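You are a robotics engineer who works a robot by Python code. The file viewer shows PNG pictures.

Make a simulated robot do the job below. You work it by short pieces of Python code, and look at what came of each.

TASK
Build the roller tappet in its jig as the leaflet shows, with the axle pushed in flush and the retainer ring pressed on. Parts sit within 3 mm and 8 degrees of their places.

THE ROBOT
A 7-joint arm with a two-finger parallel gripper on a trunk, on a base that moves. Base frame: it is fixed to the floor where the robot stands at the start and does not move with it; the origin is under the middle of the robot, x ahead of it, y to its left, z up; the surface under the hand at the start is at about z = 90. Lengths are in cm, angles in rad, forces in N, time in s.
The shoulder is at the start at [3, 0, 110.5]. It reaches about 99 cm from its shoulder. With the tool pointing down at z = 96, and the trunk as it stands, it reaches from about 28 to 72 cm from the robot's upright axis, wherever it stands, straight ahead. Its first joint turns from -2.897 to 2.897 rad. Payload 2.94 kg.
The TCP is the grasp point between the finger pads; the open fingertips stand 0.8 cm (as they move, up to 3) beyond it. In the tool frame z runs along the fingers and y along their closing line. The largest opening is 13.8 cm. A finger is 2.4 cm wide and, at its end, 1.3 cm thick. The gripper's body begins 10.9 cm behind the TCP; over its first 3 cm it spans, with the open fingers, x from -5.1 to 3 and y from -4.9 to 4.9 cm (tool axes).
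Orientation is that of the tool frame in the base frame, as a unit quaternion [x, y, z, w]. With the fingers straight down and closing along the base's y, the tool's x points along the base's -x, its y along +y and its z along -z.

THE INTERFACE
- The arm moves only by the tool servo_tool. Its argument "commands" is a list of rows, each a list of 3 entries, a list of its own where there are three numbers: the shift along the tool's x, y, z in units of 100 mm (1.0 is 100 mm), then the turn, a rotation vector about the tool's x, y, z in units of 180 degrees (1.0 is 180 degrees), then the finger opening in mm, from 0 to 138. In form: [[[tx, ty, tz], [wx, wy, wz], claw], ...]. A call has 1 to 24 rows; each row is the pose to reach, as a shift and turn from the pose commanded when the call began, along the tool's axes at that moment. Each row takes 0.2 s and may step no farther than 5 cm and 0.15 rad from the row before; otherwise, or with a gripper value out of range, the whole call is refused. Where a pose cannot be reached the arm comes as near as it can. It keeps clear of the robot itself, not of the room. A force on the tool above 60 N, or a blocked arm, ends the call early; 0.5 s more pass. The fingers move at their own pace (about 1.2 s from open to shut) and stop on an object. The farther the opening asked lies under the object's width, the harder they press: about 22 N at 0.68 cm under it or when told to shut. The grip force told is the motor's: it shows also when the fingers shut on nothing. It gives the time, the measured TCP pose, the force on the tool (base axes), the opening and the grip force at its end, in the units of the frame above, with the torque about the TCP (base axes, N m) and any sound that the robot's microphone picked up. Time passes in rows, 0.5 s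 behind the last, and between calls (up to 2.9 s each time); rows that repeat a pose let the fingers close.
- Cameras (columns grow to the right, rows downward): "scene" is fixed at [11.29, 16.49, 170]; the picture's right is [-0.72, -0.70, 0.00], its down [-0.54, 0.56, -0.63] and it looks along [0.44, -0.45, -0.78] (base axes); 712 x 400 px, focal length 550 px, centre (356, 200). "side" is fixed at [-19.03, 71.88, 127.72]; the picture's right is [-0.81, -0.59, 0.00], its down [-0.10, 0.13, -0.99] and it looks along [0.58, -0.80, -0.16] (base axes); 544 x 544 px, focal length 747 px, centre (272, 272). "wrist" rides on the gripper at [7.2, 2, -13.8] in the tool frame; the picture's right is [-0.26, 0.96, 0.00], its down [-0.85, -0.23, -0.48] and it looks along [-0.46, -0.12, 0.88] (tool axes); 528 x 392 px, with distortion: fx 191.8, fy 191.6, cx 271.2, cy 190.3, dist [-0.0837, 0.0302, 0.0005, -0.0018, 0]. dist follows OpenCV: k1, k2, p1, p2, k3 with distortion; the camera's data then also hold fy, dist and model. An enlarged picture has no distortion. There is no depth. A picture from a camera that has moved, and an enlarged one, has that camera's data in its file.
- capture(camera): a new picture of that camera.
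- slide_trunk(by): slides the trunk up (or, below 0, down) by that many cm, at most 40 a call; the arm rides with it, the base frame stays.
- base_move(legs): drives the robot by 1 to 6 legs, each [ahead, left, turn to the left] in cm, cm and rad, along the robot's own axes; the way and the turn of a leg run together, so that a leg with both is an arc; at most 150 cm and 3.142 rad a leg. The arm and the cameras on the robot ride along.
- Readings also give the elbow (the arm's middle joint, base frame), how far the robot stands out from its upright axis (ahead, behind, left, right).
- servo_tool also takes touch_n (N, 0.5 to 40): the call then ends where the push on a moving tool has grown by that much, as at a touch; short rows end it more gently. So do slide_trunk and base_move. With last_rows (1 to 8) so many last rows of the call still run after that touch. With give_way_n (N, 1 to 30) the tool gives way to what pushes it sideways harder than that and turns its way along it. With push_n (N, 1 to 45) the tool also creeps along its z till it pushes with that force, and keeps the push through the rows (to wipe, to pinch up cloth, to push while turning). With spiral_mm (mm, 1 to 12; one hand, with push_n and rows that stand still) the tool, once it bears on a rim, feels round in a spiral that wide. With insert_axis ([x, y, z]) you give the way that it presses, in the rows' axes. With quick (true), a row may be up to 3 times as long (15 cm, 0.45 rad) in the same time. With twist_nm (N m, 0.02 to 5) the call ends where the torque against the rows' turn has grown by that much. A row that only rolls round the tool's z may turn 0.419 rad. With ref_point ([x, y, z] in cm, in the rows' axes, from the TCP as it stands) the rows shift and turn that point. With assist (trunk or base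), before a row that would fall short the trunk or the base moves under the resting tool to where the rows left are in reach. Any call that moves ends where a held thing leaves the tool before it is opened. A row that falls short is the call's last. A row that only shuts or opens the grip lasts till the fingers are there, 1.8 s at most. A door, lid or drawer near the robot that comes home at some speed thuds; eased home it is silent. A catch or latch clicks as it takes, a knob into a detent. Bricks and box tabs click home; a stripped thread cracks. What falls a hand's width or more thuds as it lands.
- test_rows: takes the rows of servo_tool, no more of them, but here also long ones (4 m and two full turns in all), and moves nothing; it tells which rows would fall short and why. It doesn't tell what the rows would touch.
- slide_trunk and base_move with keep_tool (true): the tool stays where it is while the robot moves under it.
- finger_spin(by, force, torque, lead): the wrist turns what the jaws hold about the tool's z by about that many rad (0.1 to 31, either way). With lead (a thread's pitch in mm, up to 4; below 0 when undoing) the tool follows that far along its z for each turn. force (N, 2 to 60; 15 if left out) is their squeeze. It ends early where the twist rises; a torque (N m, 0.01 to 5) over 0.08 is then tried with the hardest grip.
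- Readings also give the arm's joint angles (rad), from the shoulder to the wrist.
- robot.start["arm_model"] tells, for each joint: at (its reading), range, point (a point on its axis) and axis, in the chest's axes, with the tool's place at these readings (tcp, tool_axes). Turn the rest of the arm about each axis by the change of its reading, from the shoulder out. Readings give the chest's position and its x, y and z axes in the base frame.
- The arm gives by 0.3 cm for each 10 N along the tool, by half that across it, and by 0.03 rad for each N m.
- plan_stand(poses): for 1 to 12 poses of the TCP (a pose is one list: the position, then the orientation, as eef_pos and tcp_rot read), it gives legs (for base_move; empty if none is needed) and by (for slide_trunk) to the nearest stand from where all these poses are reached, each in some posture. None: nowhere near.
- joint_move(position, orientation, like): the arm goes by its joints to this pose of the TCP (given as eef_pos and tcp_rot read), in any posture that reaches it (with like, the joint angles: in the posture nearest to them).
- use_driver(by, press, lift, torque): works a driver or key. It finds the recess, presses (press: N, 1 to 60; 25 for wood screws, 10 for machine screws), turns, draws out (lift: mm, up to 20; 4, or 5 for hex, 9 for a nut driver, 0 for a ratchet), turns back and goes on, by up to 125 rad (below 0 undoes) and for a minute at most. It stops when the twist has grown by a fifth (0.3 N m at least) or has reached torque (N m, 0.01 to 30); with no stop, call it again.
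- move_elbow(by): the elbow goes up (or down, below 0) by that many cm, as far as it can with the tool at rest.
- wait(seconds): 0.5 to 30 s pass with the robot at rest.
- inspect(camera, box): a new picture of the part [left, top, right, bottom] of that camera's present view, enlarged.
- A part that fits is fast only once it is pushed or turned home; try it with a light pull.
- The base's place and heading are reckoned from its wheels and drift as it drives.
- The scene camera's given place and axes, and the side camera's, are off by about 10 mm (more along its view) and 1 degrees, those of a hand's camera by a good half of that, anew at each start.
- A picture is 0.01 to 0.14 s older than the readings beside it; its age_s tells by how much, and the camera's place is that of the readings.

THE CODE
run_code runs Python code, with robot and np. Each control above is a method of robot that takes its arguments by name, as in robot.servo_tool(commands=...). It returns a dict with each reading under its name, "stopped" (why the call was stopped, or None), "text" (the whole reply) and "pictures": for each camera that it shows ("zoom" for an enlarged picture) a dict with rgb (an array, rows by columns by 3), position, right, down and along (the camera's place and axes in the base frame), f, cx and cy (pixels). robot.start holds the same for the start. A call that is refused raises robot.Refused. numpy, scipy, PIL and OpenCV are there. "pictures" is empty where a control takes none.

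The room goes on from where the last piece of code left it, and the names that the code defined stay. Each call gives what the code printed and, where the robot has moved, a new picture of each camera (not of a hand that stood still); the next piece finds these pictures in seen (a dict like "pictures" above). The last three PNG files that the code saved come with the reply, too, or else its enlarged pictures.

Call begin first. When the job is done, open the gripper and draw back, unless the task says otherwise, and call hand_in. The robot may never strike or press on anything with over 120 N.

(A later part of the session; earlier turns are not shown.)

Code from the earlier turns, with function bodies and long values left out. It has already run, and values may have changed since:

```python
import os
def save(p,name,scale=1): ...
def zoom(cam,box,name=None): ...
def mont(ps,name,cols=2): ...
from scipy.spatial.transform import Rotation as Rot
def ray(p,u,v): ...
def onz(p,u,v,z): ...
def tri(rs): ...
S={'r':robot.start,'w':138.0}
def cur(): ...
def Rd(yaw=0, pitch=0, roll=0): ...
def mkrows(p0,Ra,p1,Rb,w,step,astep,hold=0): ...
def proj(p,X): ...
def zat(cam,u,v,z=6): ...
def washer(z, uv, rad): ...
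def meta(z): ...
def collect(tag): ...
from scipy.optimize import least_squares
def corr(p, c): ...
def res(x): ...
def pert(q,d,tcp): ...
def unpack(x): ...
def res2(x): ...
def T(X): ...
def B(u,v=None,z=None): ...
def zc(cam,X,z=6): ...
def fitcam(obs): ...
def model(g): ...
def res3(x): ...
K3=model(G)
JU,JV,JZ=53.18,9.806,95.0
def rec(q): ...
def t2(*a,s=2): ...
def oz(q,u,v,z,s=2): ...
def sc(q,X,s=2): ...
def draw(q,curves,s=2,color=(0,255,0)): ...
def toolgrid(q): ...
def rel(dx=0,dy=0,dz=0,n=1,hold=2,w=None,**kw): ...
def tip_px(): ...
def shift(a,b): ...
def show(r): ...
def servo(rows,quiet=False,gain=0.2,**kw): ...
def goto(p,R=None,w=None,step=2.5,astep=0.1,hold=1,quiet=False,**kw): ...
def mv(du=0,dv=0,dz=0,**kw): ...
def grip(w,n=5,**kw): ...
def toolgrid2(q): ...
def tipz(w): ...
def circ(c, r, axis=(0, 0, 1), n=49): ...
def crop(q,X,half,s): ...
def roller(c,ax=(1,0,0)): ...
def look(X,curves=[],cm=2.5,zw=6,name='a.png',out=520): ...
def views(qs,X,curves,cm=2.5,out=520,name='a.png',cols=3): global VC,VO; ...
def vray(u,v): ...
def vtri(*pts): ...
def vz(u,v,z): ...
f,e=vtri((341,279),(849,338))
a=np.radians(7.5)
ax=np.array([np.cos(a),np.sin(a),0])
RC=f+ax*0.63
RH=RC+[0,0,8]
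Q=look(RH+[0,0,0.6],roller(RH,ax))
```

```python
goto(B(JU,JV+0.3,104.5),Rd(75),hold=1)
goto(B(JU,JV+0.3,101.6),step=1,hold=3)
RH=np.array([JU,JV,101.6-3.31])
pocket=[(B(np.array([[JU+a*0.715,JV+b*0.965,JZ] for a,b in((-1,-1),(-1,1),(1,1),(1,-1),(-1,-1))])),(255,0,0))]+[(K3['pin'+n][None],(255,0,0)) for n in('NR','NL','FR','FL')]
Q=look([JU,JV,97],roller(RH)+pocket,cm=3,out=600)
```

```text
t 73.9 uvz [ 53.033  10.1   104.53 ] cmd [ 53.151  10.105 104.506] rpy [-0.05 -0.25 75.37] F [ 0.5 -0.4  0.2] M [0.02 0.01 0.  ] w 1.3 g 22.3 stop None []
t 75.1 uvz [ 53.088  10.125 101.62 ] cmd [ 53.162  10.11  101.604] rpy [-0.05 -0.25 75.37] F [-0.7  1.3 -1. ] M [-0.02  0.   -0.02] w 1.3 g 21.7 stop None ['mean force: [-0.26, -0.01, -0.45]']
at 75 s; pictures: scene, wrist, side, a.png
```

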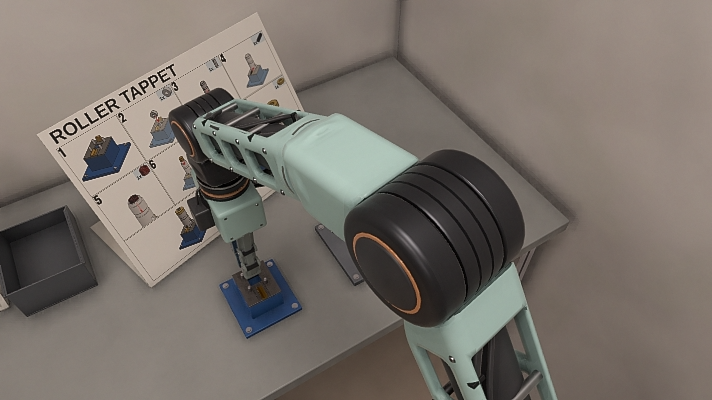

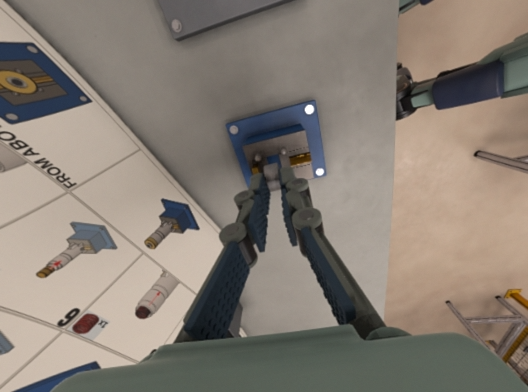

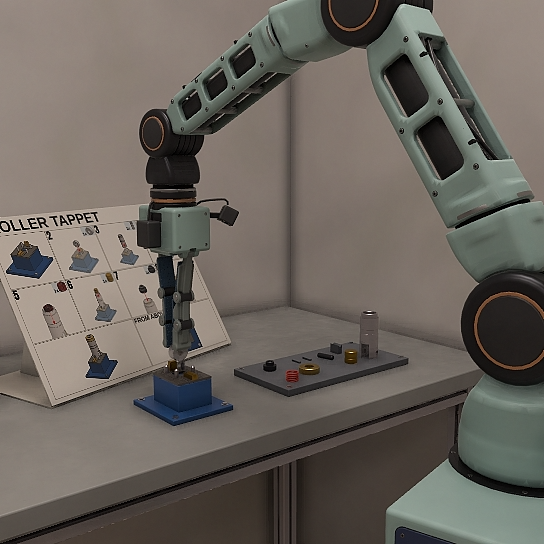

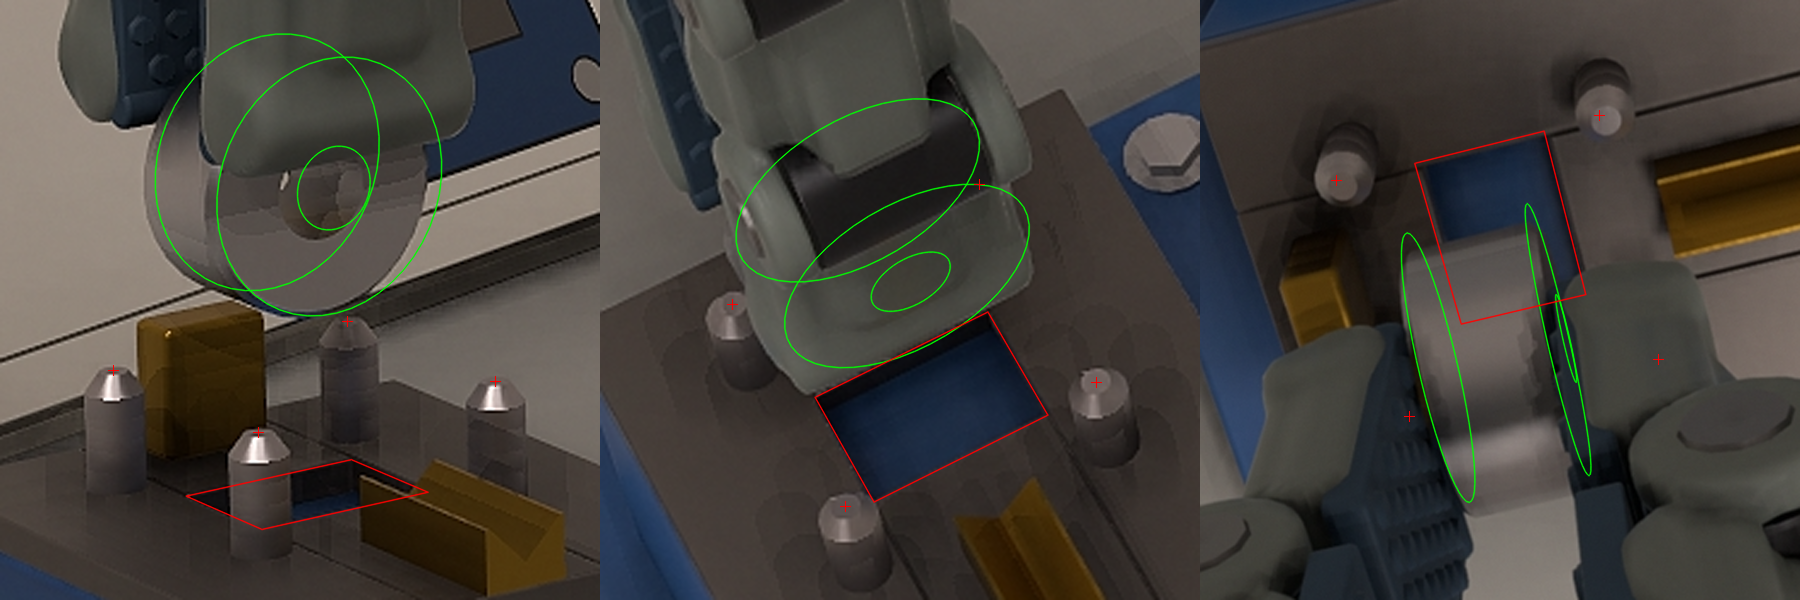

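```python
def regw(q,idx,picks):
    # picks: [(X base, u, v)] in the last views montage; shifts camera q by the least translation
    out,cols=VO; c=VC[idx]
    def f(t):
        cc=dict(c); cc['position']=c['position']+t
        return np.r_[np.concatenate([proj(cc,X)[0]-np.array([u%out,v%out]) for X,u,v in picks])/1.5,t/0.06]
    t=least_squares(f,np.zeros(3)).x; print('cam shift',T(t)); q=dict(q); q['position']=q['position']+t; return q
Q[2]=regw(Q[2],2,[(K3['pinFR'],1343,187),(K3['pinNR'],1606,122)])
RH=np.array([JU+0.05,JV+0.13,98.29])
views(Q[::2],RH+[0,0,-0.5],roller(RH)+pocket,cm=2.3,out=800)
```

```text
cam shift [ 0.047 -0.075 -0.012]
at 75 s; pictures: a.png
```

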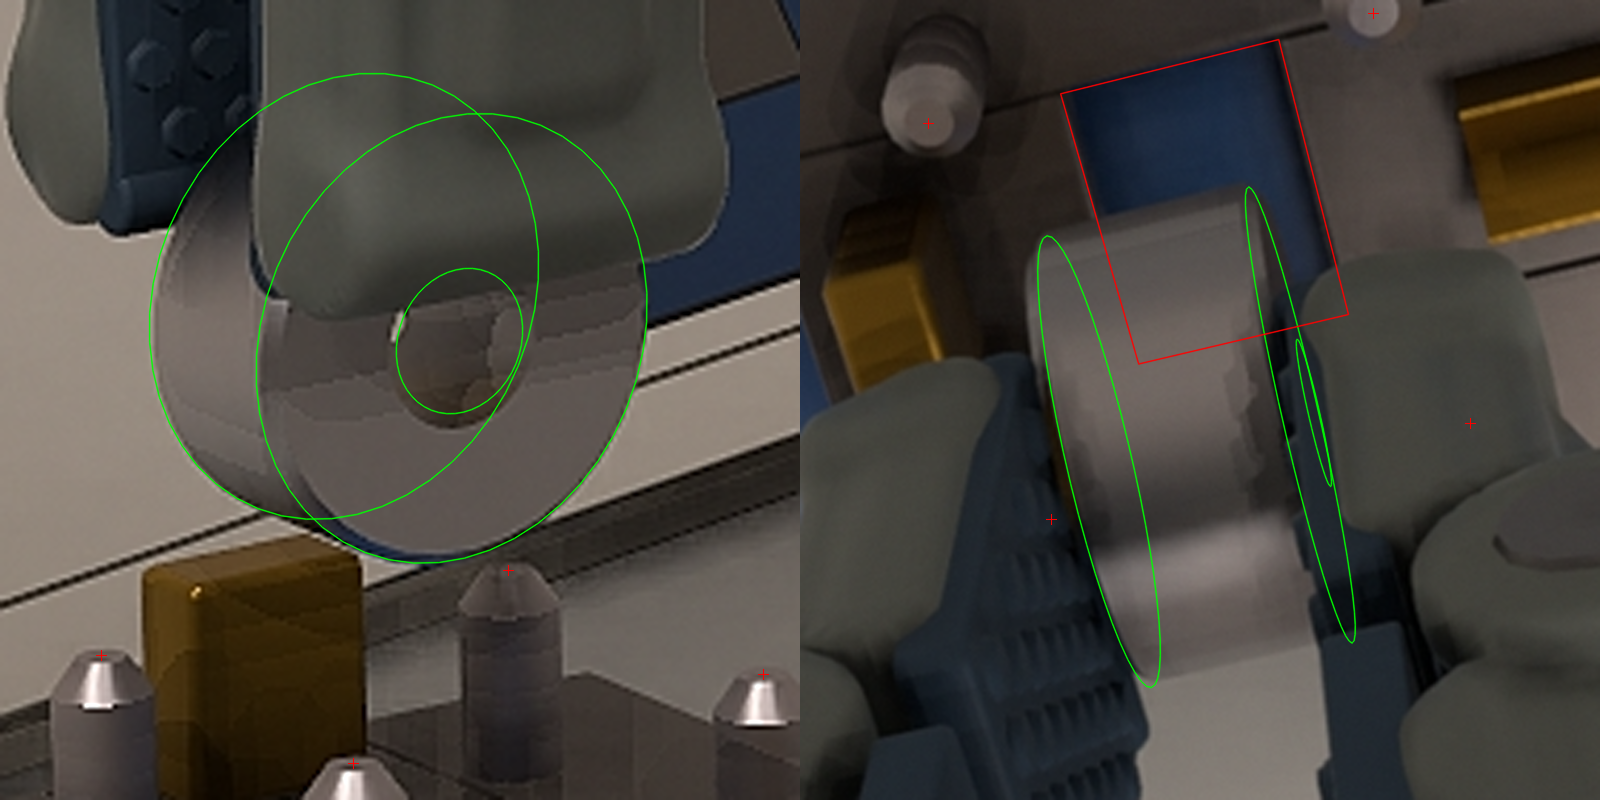

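```python
mv(du=-0.08,dv=-0.11,dz=-1.8,step=0.5,hold=2,touch_n=3)
RH=np.array([JU,JV,96.49])
Q=look([JU,JV,96.3],roller(RH)+pocket,cm=2.3,out=600)
```

```text
t 76.5 uvz [53.145  9.954 99.86 ] cmd [53.082 10.    99.804] rpy [-0.05 -0.25 75.37] F [-0.3  0.4 -1.2] M [-0.    0.04  0.01] w 1.3 g 21.7 stop None ['mean force: [0.0, 0.1, -0.81]']
at 77 s; pictures: scene, wrist, side, a.png
```

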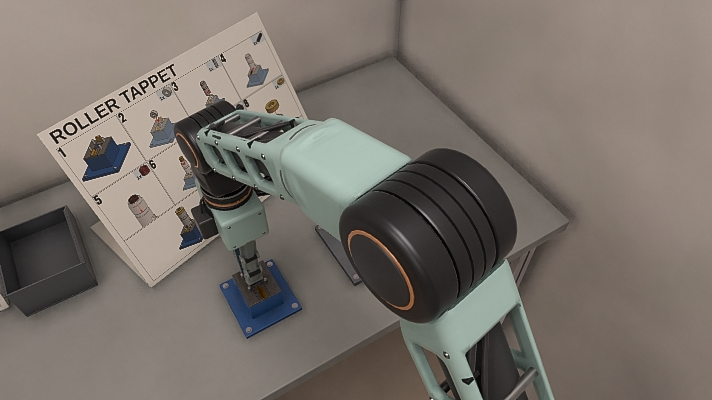

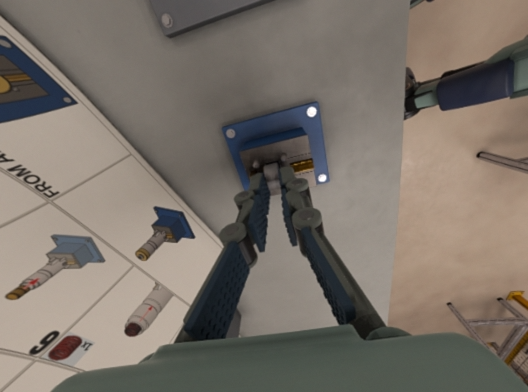

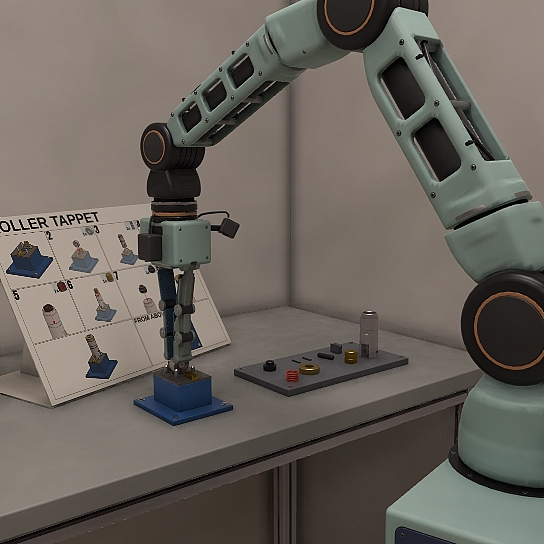

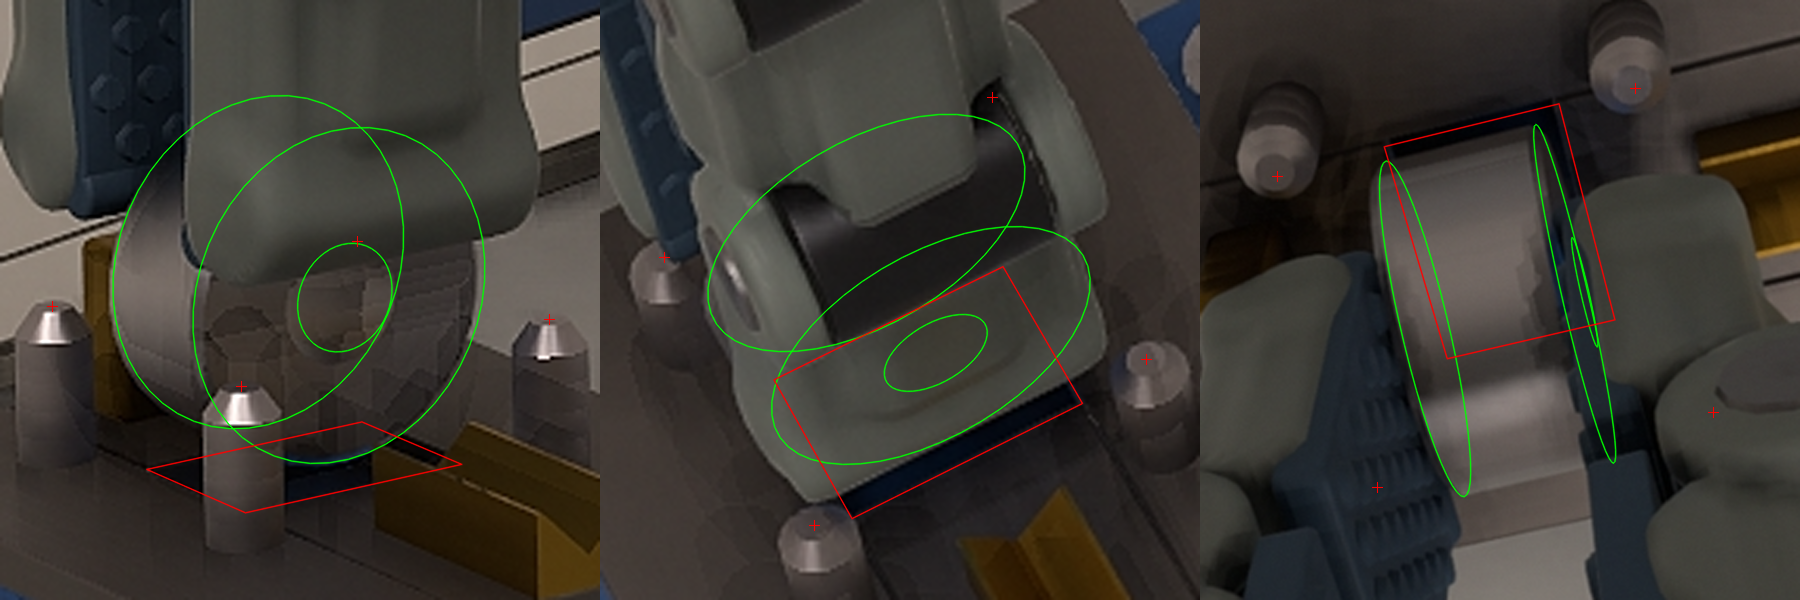

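```python
mv(du=-0.03,dz=-0.7,step=0.07,hold=2,touch_n=2.5)
RH=np.array([JU,JV,96.0])
Q=look([JU,JV,96.3],roller(RH)+pocket,cm=2.3,out=600)
```

```text
t 79.3 uvz [52.976  9.888 99.34 ] cmd [52.976  9.888 99.34 ] rpy [-0.05 -0.25 75.37] F [-0.2  0.  -0.5] M [-0.01  0.04  0.  ] w 1.3 g 22.4 stop stopped in row 11: the force on the tool changed by as much as was asked; the commanded pose now lies on the row's line, as far along as the tool got ["stopped in row 11: the force on the tool changed by as much as was asked; the commanded pose now lies on the row's line, as far along as the tool got"]
at 79 s; pictures: scene, wrist, side, a.png
```

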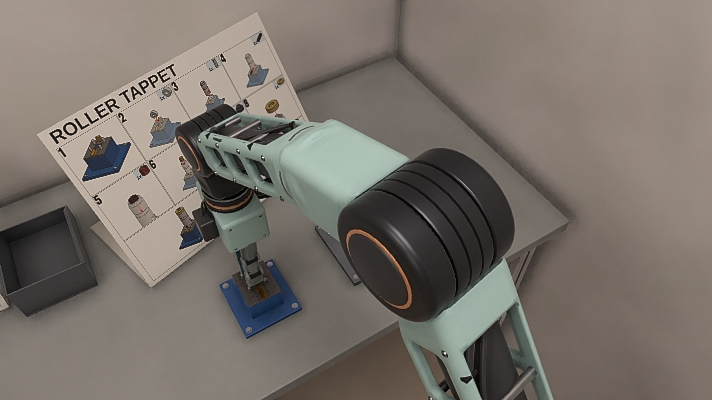

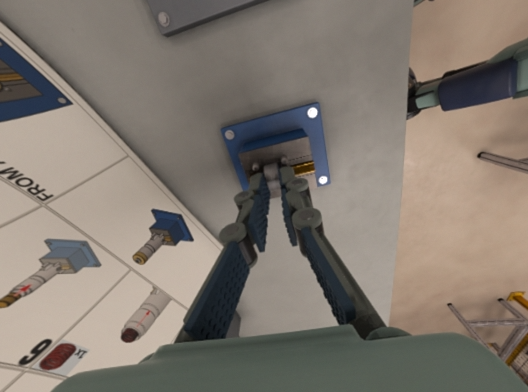

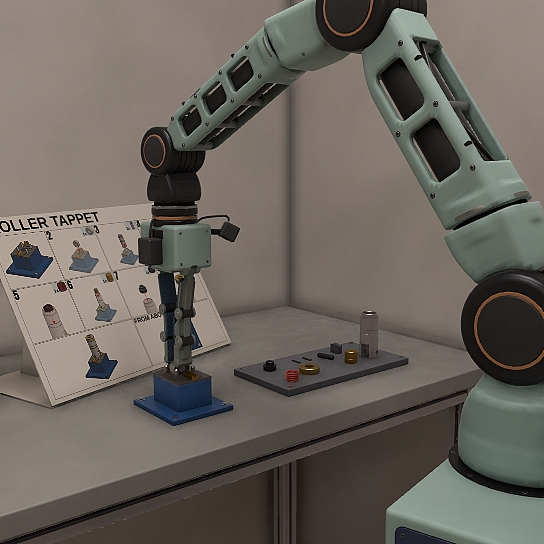

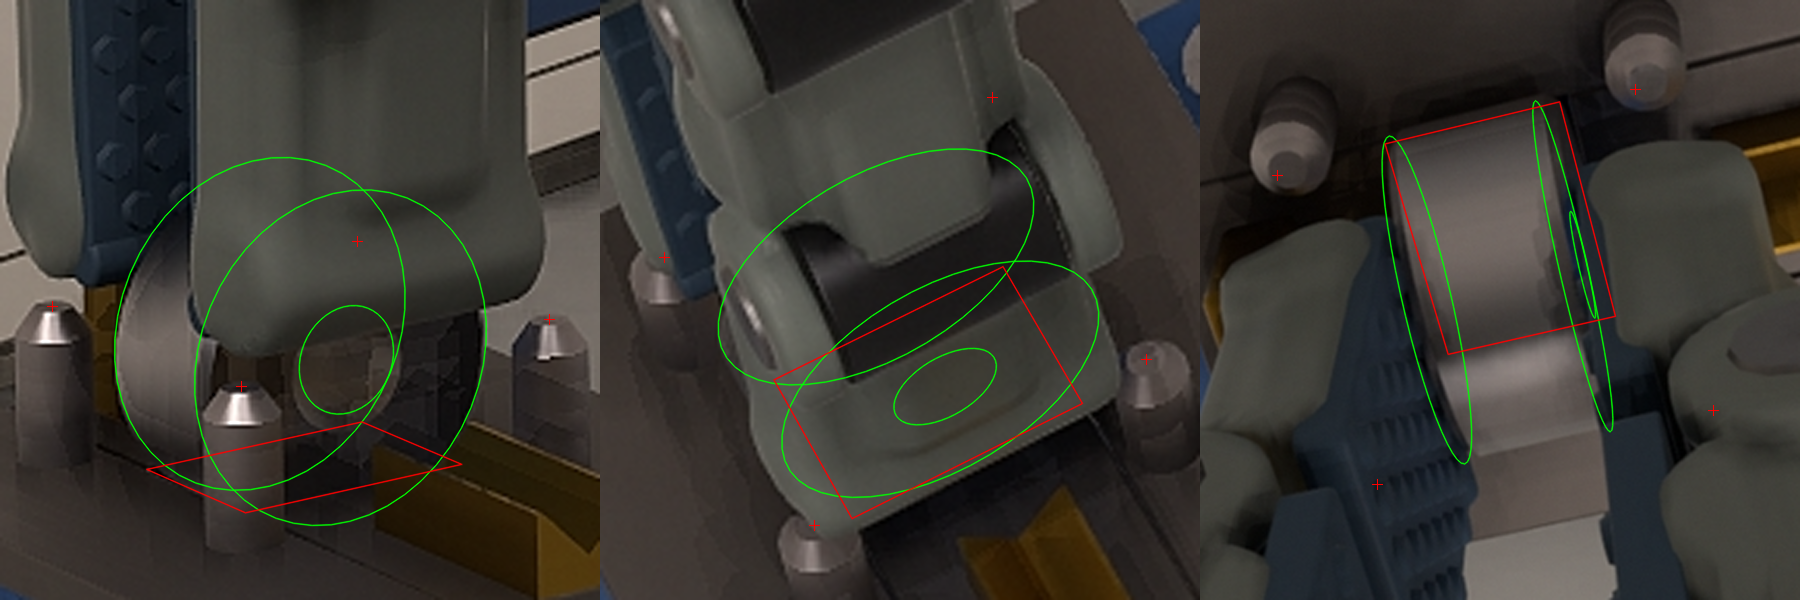

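```python
S['cp']=B(53.06,10.0,99.29); S['cR']=Rd(75)
_servo=servo
def servo(rows,quiet=False,gain=0.2,**kw):
    cp,cR=S['cp'].copy(),S['cR']
    r=_servo(rows,quiet=True,gain=gain,**kw)
    if r['stopped'] and "row's line" in r['stopped'] and np.linalg.norm(rows[-1][0])>1e-6 and np.linalg.norm(rows[-1][1])<0.01:
        d=cR.apply(rows[-1][0]); d/=np.linalg.norm(d); S['cp']=cp+d*((cur()[0]-cp)@d); S['cR']=cR*Rot.from_rotvec(np.array(rows[-1][1])*np.pi)
    if r['stopped']: r['stopped']=r['stopped'][:90]
    if not quiet: show(r)
    return r
servo([[[0,0,0],[0,0,0],w] for w in (10,14,18,18,18)])
mv(dz=1.5,step=0.4); mv(dz=6,step=1.5,hold=2,w=40)
Q=look([JU,JV,96.0],roller(RH)+pocket,cm=2.3,out=600)
```

```text
t 81.0 uvz [52.935  9.887 99.35 ] cmd [53.06 10.   99.29] rpy [ 0.04 -0.32 75.37] F [ 0.6 -1.2  0.9] M [ 0.02 -0.01  0.01] w 1.77 g 0.2 stop None ['mean force: [-0.03, 0.11, -0.1]']
t 82.1 uvz [ 52.991  10.027 100.77 ] cmd [ 53.06  10.   100.79] rpy [ 0.04 -0.32 75.37] F [-0.3 -0.5  0.5] M [ 0.01 -0.01 -0.02] w 1.77 g 0.0 stop None []
t 83.4 uvz [ 52.949   9.912 106.8  ] cmd [ 53.06  10.   106.79] rpy [-0.05 -0.25 75.37] F [ 1.   0.4 -1. ] M [0.01 0.   0.02] w 3.96 g 0.1 stop None ['mean force: [-0.01, 0.16, 0.27]']
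at 83 s; pictures: scene, wrist, side, a.png
```

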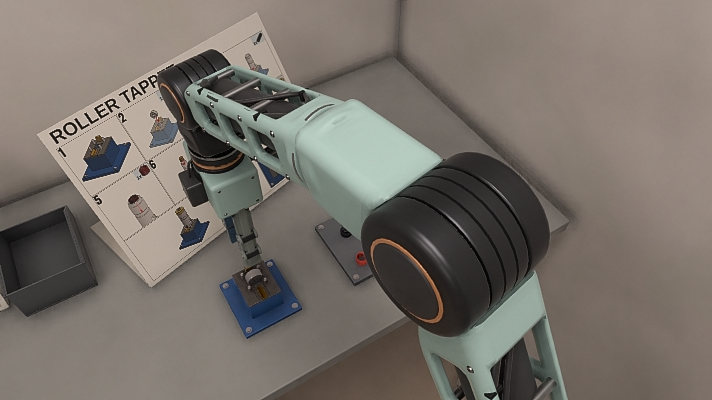

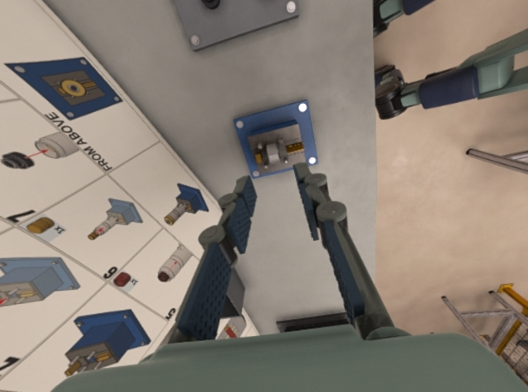

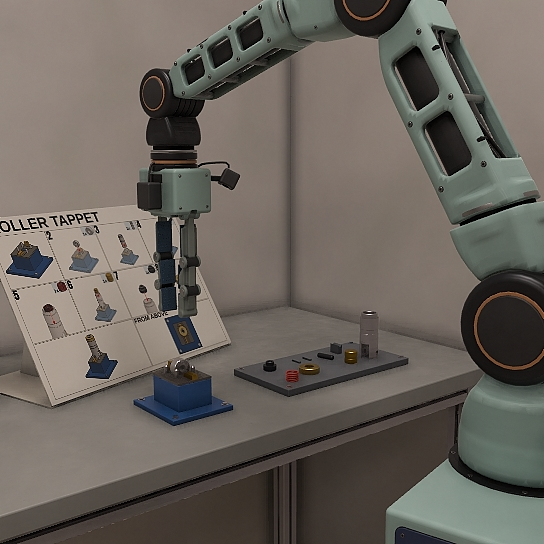

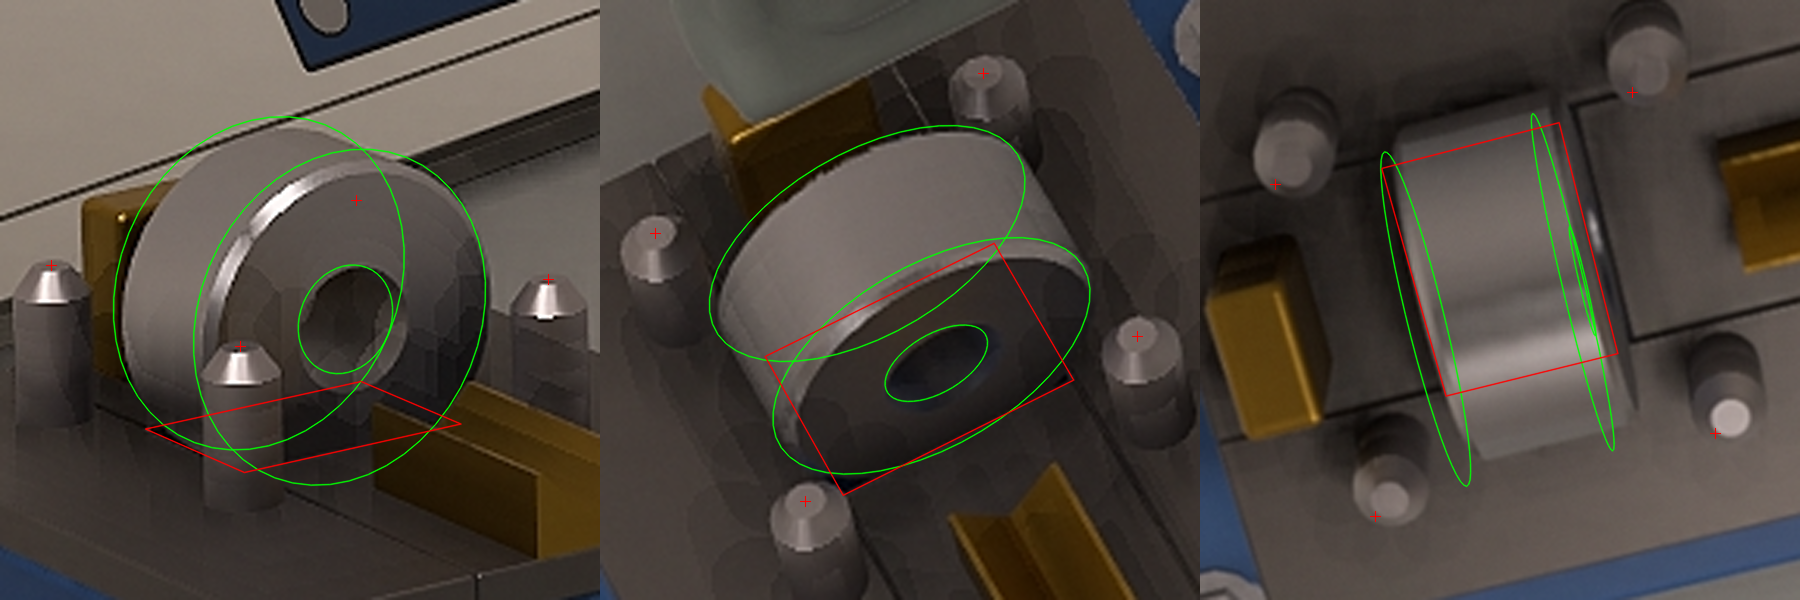

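```python
def body(c,yaw,gap=0.73,hz=0.92,sh=2.5,H=7.8,full=True):
    # c = centre of the bottom
    c=np.array(c,float); a=np.radians(yaw); e=np.array([np.cos(a),np.sin(a),0]); n=np.array([-e[1],e[0],0]); z=np.array([0,0,1.])
    cs=[circ(c,1.6),circ(c+z*H,1.2),circ(c+z*H,1.35),circ(c+z*(H-0.8),1.6)]
    l=np.sqrt(1.6**2-gap**2)
    for s in(-1,1):
        for t in(-1,1):
            cs.append(B(np.array([c+e*s*gap+n*t*l,c+e*s*gap+n*t*l+z*sh])))
        cs.append(B(np.array([c+e*s*gap+n*l,c+e*s*gap-n*l])))
    t=np.linspace(0,2*np.pi,40)[:,None]; y=0.47*np.cos(t)
    cs.append(B(c+z*hz-e*np.sqrt(1.6**2-y**2)+n*y+z*0.47*np.sin(t)))
    return cs
goto(B(52,-10,110),Rd(75),w=60)
goto(B(50.99,-24.0,107),Rd(86),hold=3)
BC=np.array([50.99,-26.76,91.22]); BY=11
Q=look(BC+[0,0,1.2],body(BC,BY),cm=2.6,out=600)
Q2=look(BC+[0,0,7.2],body(BC,BY),cm=2.6,out=600,name='b.png')
```

```text
t 85.7 uvz [ 52.153  -9.992 110.1  ] cmd [ 52.031  -9.998 110.02 ] rpy [-0.03 -0.41 75.37] F [-0.4  0.4  0.3] M [-0.02  0.03  0.03] w 5.95 g 0.1 stop None []
t 87.6 uvz [ 51.141 -24.105 106.95 ] cmd [ 51.02  -24.021 106.99 ] rpy [ 0.16  0.01 86.11] F [-0.6 -0.6  0.5] M [-0.02  0.01 -0.01] w 5.95 g 0.1 stop None ['mean force: [-0.19, -0.43, 0.17]']
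at 88 s; pictures: scene, wrist, side, a.png, b.png
```

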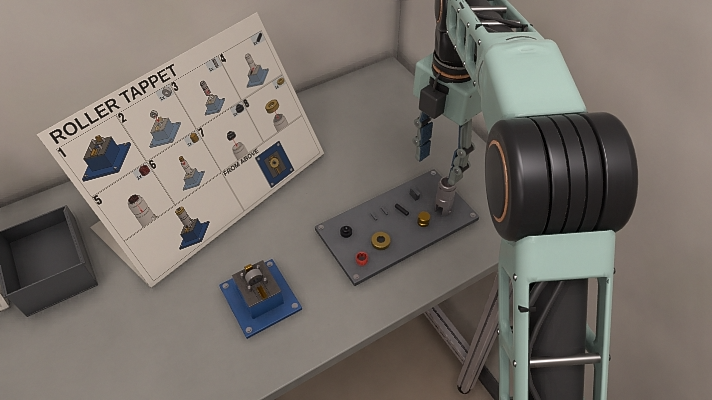

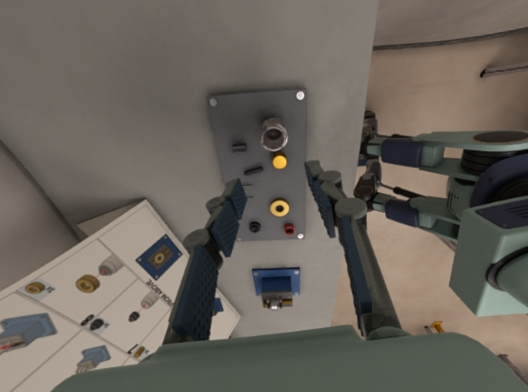

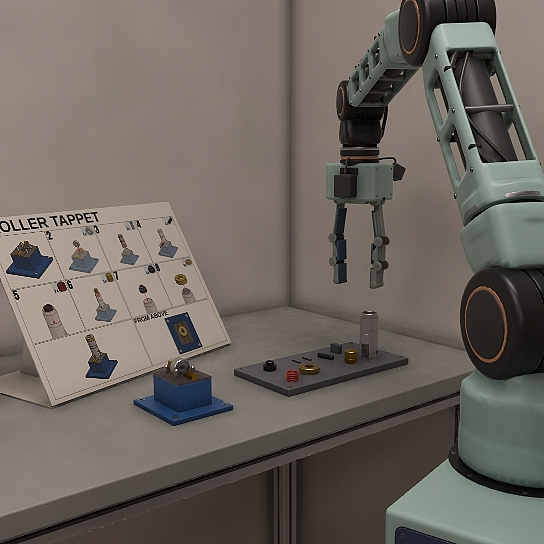

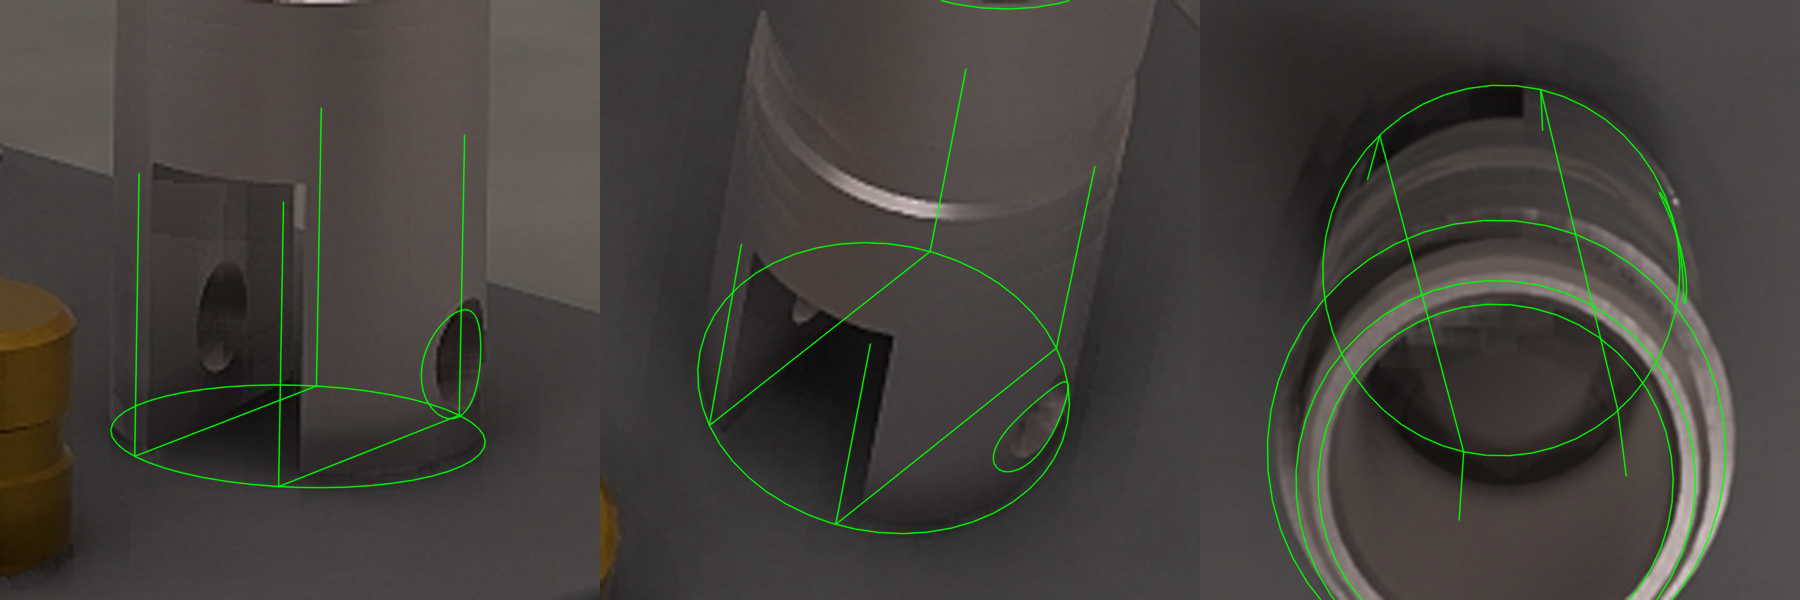

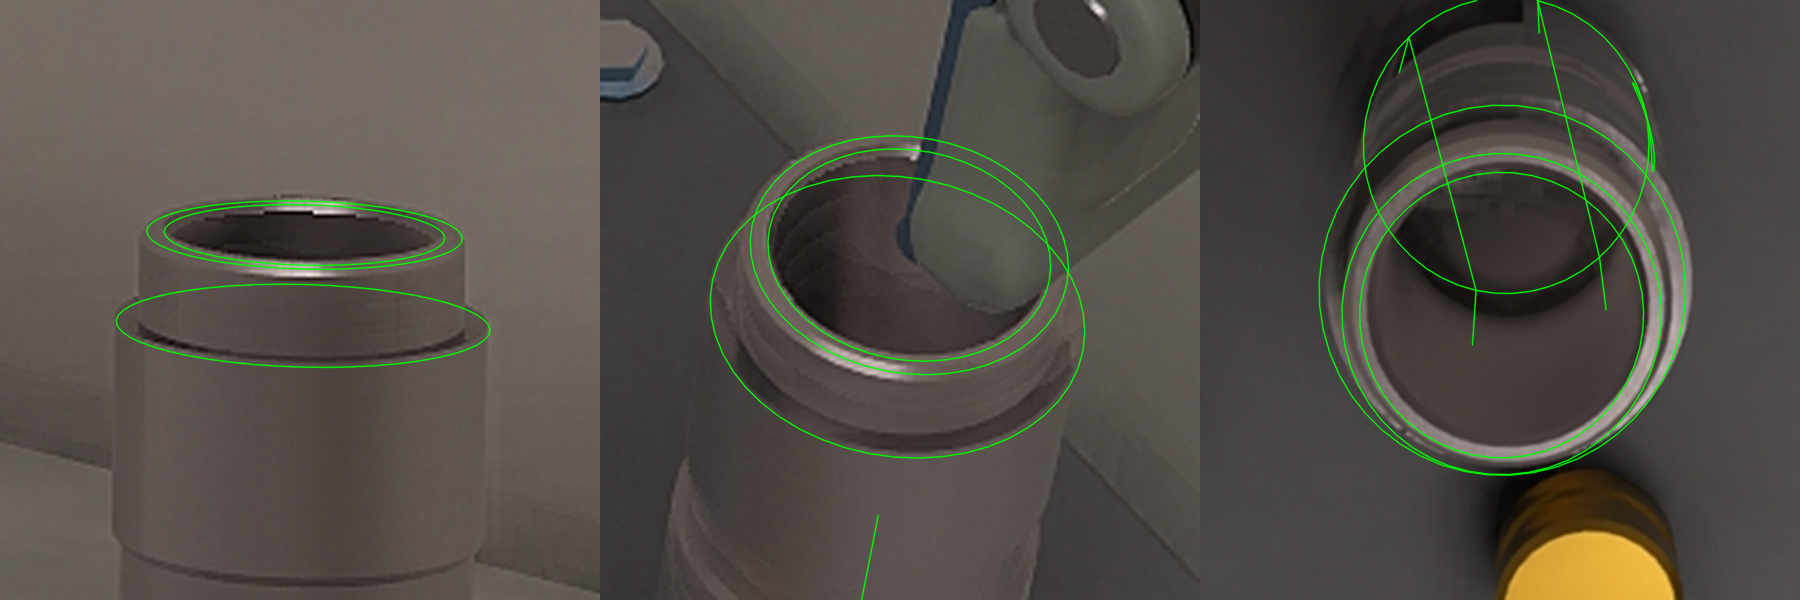

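```python
views(Q,BC+[0,0,1.2],[],cm=2.6,out=600,name='c.png')
def fb(x):
    yaw,gap,sh,cu,cv=x; a=np.radians(yaw); e=np.array([np.cos(a),np.sin(a),0]); n=np.array([-e[1],e[0],0]); l=np.sqrt(1.6**2-gap**2); c=np.array([cu,cv,91.22+sh])
    P1=B(c+e*gap+n*l); P2=B(c-e*gap+n*l)
    return np.r_[proj(VC[0],P1)[0]-[153,163],proj(VC[0],P2)[0]-[306,184],proj(VC[1],P1)[0]-[153,254],proj(VC[1],P2)[0]-[292,337],(cu-50.99)*200,(cv+26.77)*200]
s=least_squares(fb,[15,.73,2.6,50.99,-26.76]); print(s.x,s.fun)
BY=s.x[0]; BC=np.array([50.99,-26.77,91.22])
views(Q,BC+[0,0,1.2],body(BC,BY,gap=s.x[1],sh=s.x[2],hz=1.0),cm=2.6,out=600)
os.remove('c.png')
```

```text
[ 18.142   0.708   2.647  50.992 -26.763] [ 0.93  -0.334 -1.357  1.627  1.618 -1.773  1.262  0.295  0.416  1.427]
at 88 s; pictures: a.png
```

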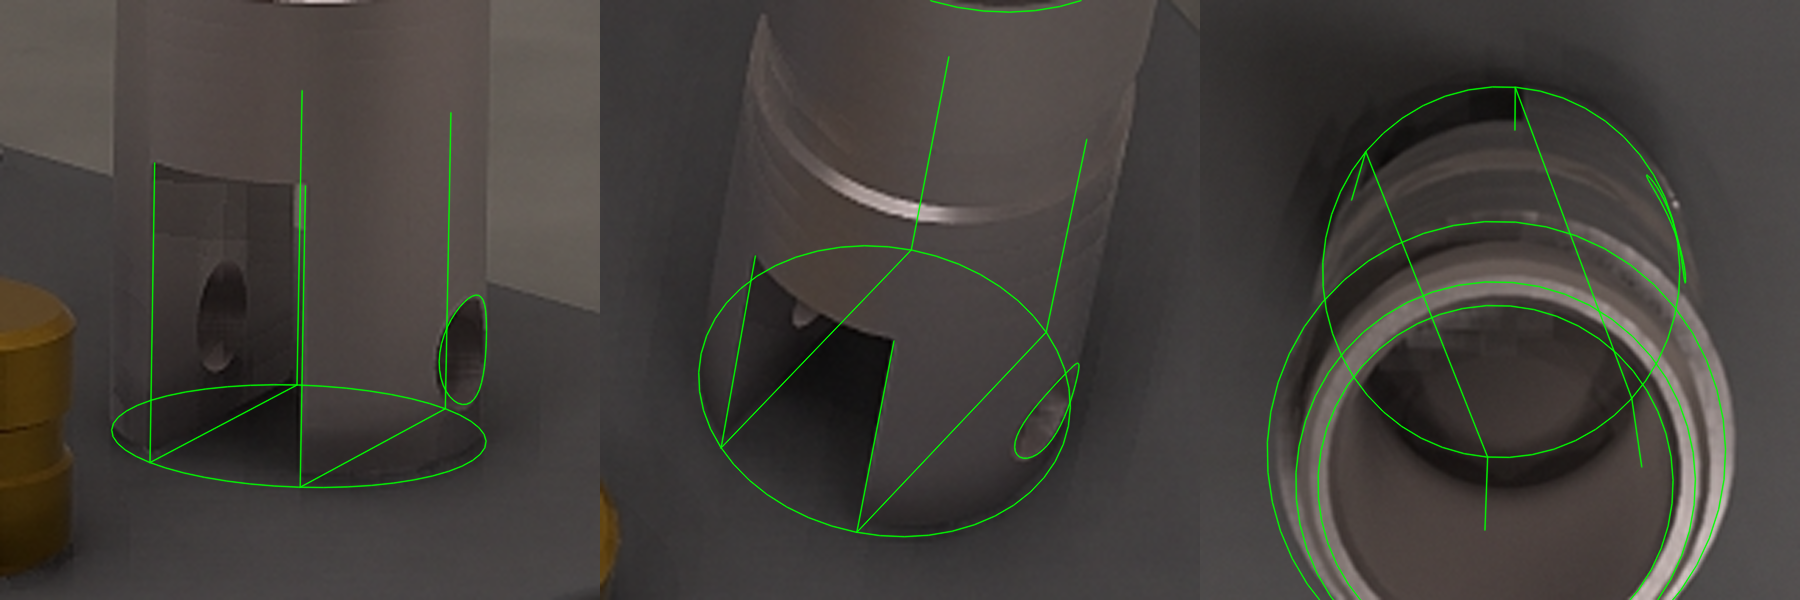

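```python
def body(c,yaw,gap=0.71,hz=0.95,sh=2.65,H=7.8):
    c=np.array(c,float); a=np.radians(yaw); e=np.array([np.cos(a),np.sin(a),0]); n=np.array([-e[1],e[0],0]); z=np.array([0,0,1.])
    cs=[circ(c+z*0.08,1.6),circ(c+z*H,1.2),circ(c+z*H,1.35),circ(c+z*(H-0.75),1.6)]
    l=np.sqrt(1.6**2-gap**2)
    for s in(-1,1):
        for t in(-1,1):
            cs.append(B(np.array([c+e*s*gap+n*t*l,c+e*s*gap+n*t*l+z*sh])))
    t=np.linspace(0,2*np.pi,40)[:,None]; y=0.47*np.cos(t)
    cs.append(B(c+z*hz-e*np.sqrt(1.6**2-y**2)+n*y+z*0.47*np.sin(t)))
    return cs
goto(B(BC[0]-0.08,BC[1]+0.05,104),Rd(75+BY),w=50,hold=1)
goto(B(BC[0]-0.08,BC[1]+0.05,97.75),step=1,hold=2,touch_n=4)
Q=look(BC+[0,0,5],body(BC,BY),cm=4,zw=4,out=600)
```

```text
t 88.5 uvz [ 51.023 -26.715 104.   ] cmd [ 50.933 -26.719 104.   ] rpy [ 0.    0.   93.24] F [ 0.2 -0.3  0. ] M [ 0.01  0.   -0.03] w 4.99 g 0.0 stop None []
t 91.6 uvz [ 50.908 -26.828  97.68 ] cmd [ 50.91  -26.742  97.736] rpy [ 0.08 -0.08 93.16] F [-0.6  0.5  0.6] M [-0.02  0.01 -0.02] w 4.99 g 0.0 stop None ['mean force: [0.07, -0.16, 0.06]']
at 92 s; pictures: scene, wrist, side, a.png
```

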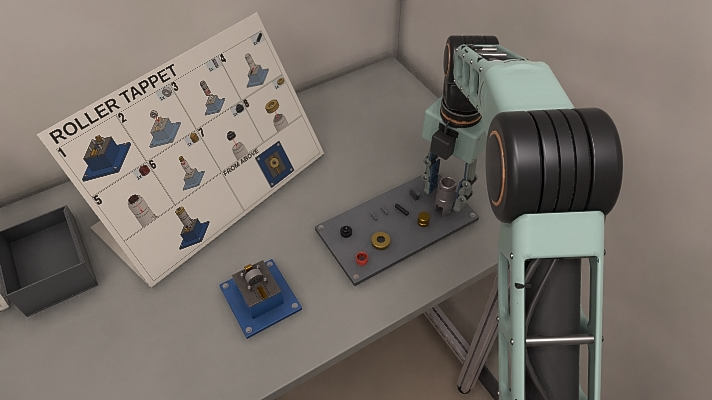

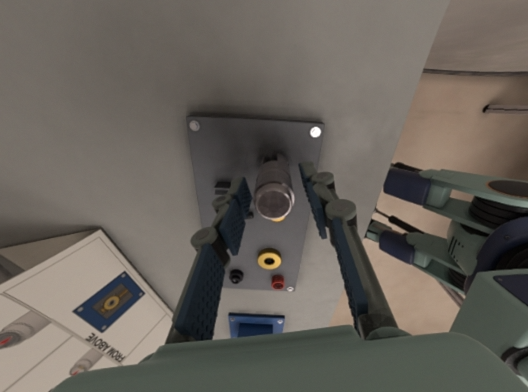

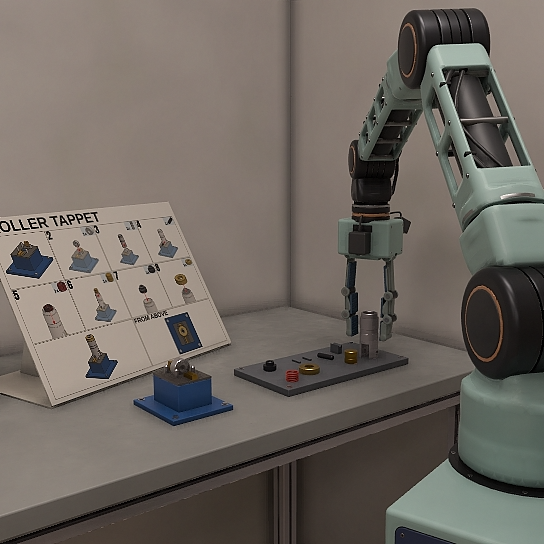

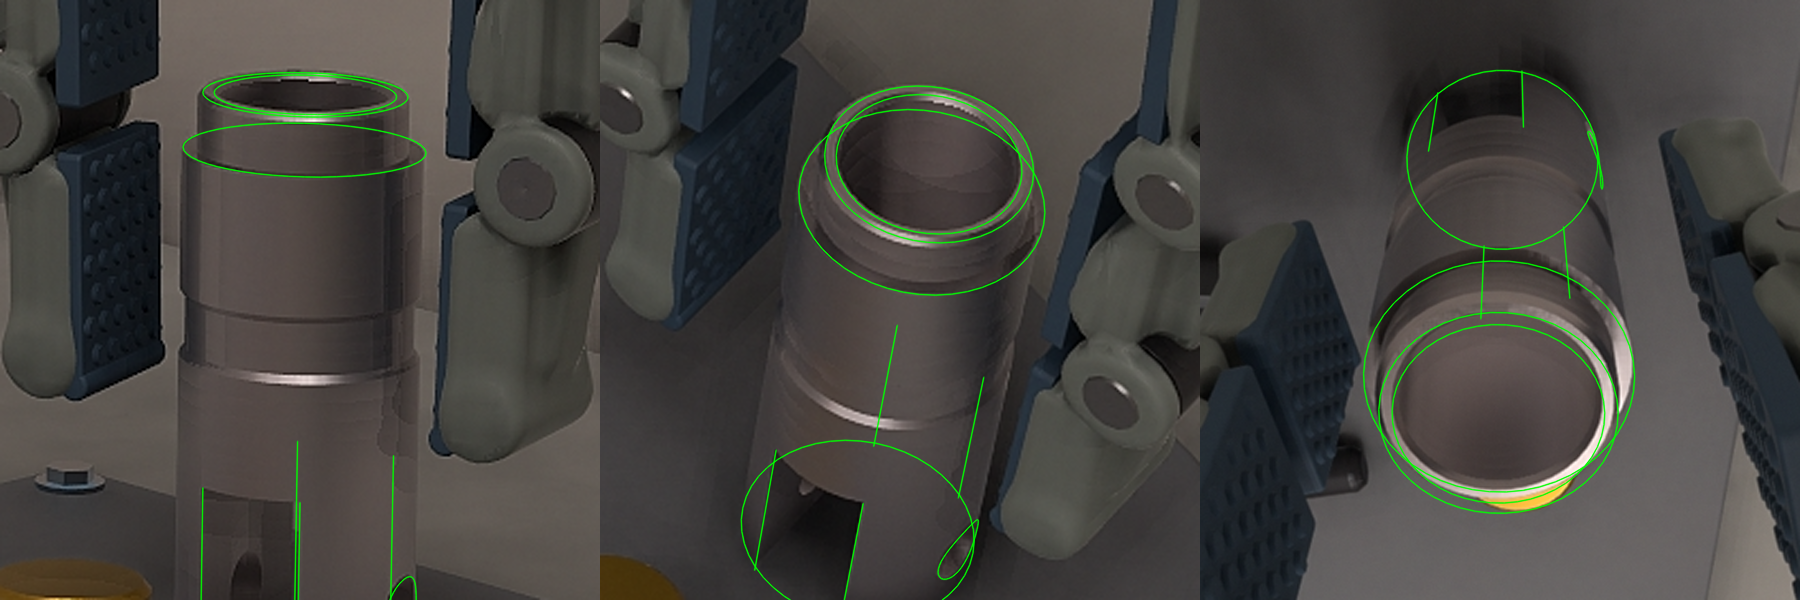

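```python
def vtool(u,v,axis,val,q=None):
    o,d=vray(u,v); p,R=cur(); o=R.inv().apply(o-p); d=R.inv().apply(d); return o+d*(val-o[axis])/d[axis]
print(vtool(1309,226,0,1.2),vtool(1661,138,0,1.2))
print(vtool(1309,226,2,2.8),vtool(1661,138,2,2.8))
print('body top',vtool(1502,402,2,97.72-99.02))
p,R=cur(); print(R.inv().apply(Q[2]['position']-p))
```

```text
[ 1.2   -2.535  2.614] [1.2   2.447 2.66 ]
[ 1.127 -2.589  2.8  ] [1.145 2.451 2.8  ]
body top [ 0.132 -0.006 -1.3  ]
[  7.415   2.03  -13.127]
at 92 s; pictures: none, as the robot has not moved
```

```python
goto(S['cp']+S['cR'].apply([0.12,0.06,0]),gain=0)
servo([[[0,0,0],[0,0,0],w] for w in (44,39,36,33,30,27,24,22,22,22)])
mv(dz=1.5,step=0.5); mv(dz=6.5,step=1.5,hold=2)
BH=BC+[0,0,8]
Q=look(BH+[0,0,3.5],body(BH,BY),cm=5,zw=3,out=600)
```

```text
t 92.3 uvz [ 50.847 -26.907  97.59 ] cmd [ 50.89  -26.874  97.736] rpy [ 0.    0.   93.24] F [-1.   0.7 -0.1] M [ 0.01 -0.02  0.  ] w 4.99 g 0.1 stop None []
t 95.3 uvz [ 50.852 -26.926  97.59 ] cmd [ 50.89  -26.874  97.736] rpy [ 0.08  0.08 93.08] F [ 0.6 -0.5  0.5] M [ 0.03 -0.02  0.  ] w 3.22 g 21.9 stop None ['mean force: [0.05, -0.08, -0.09]']
t 96.5 uvz [ 50.808 -26.762  99.11 ] cmd [ 50.89  -26.874  99.236] rpy [ 0.08  0.08 93.08] F [ 0.1  0.2 -2.2] M [-0.    0.01  0.01] w 3.22 g 21.7 stop None []
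t 98.0 uvz [ 50.937 -26.82  105.6  ] cmd [ 50.89  -26.874 105.736] rpy [ 0.16 -0.   93.08] F [ 0.6 -0.9 -2.4] M [-0.02  0.   -0.01] w 3.22 g 21.8 stop None ['mean force: [-0.22, -0.22, -2.2]']
at 98 s; pictures: scene, wrist, side, a.png
```

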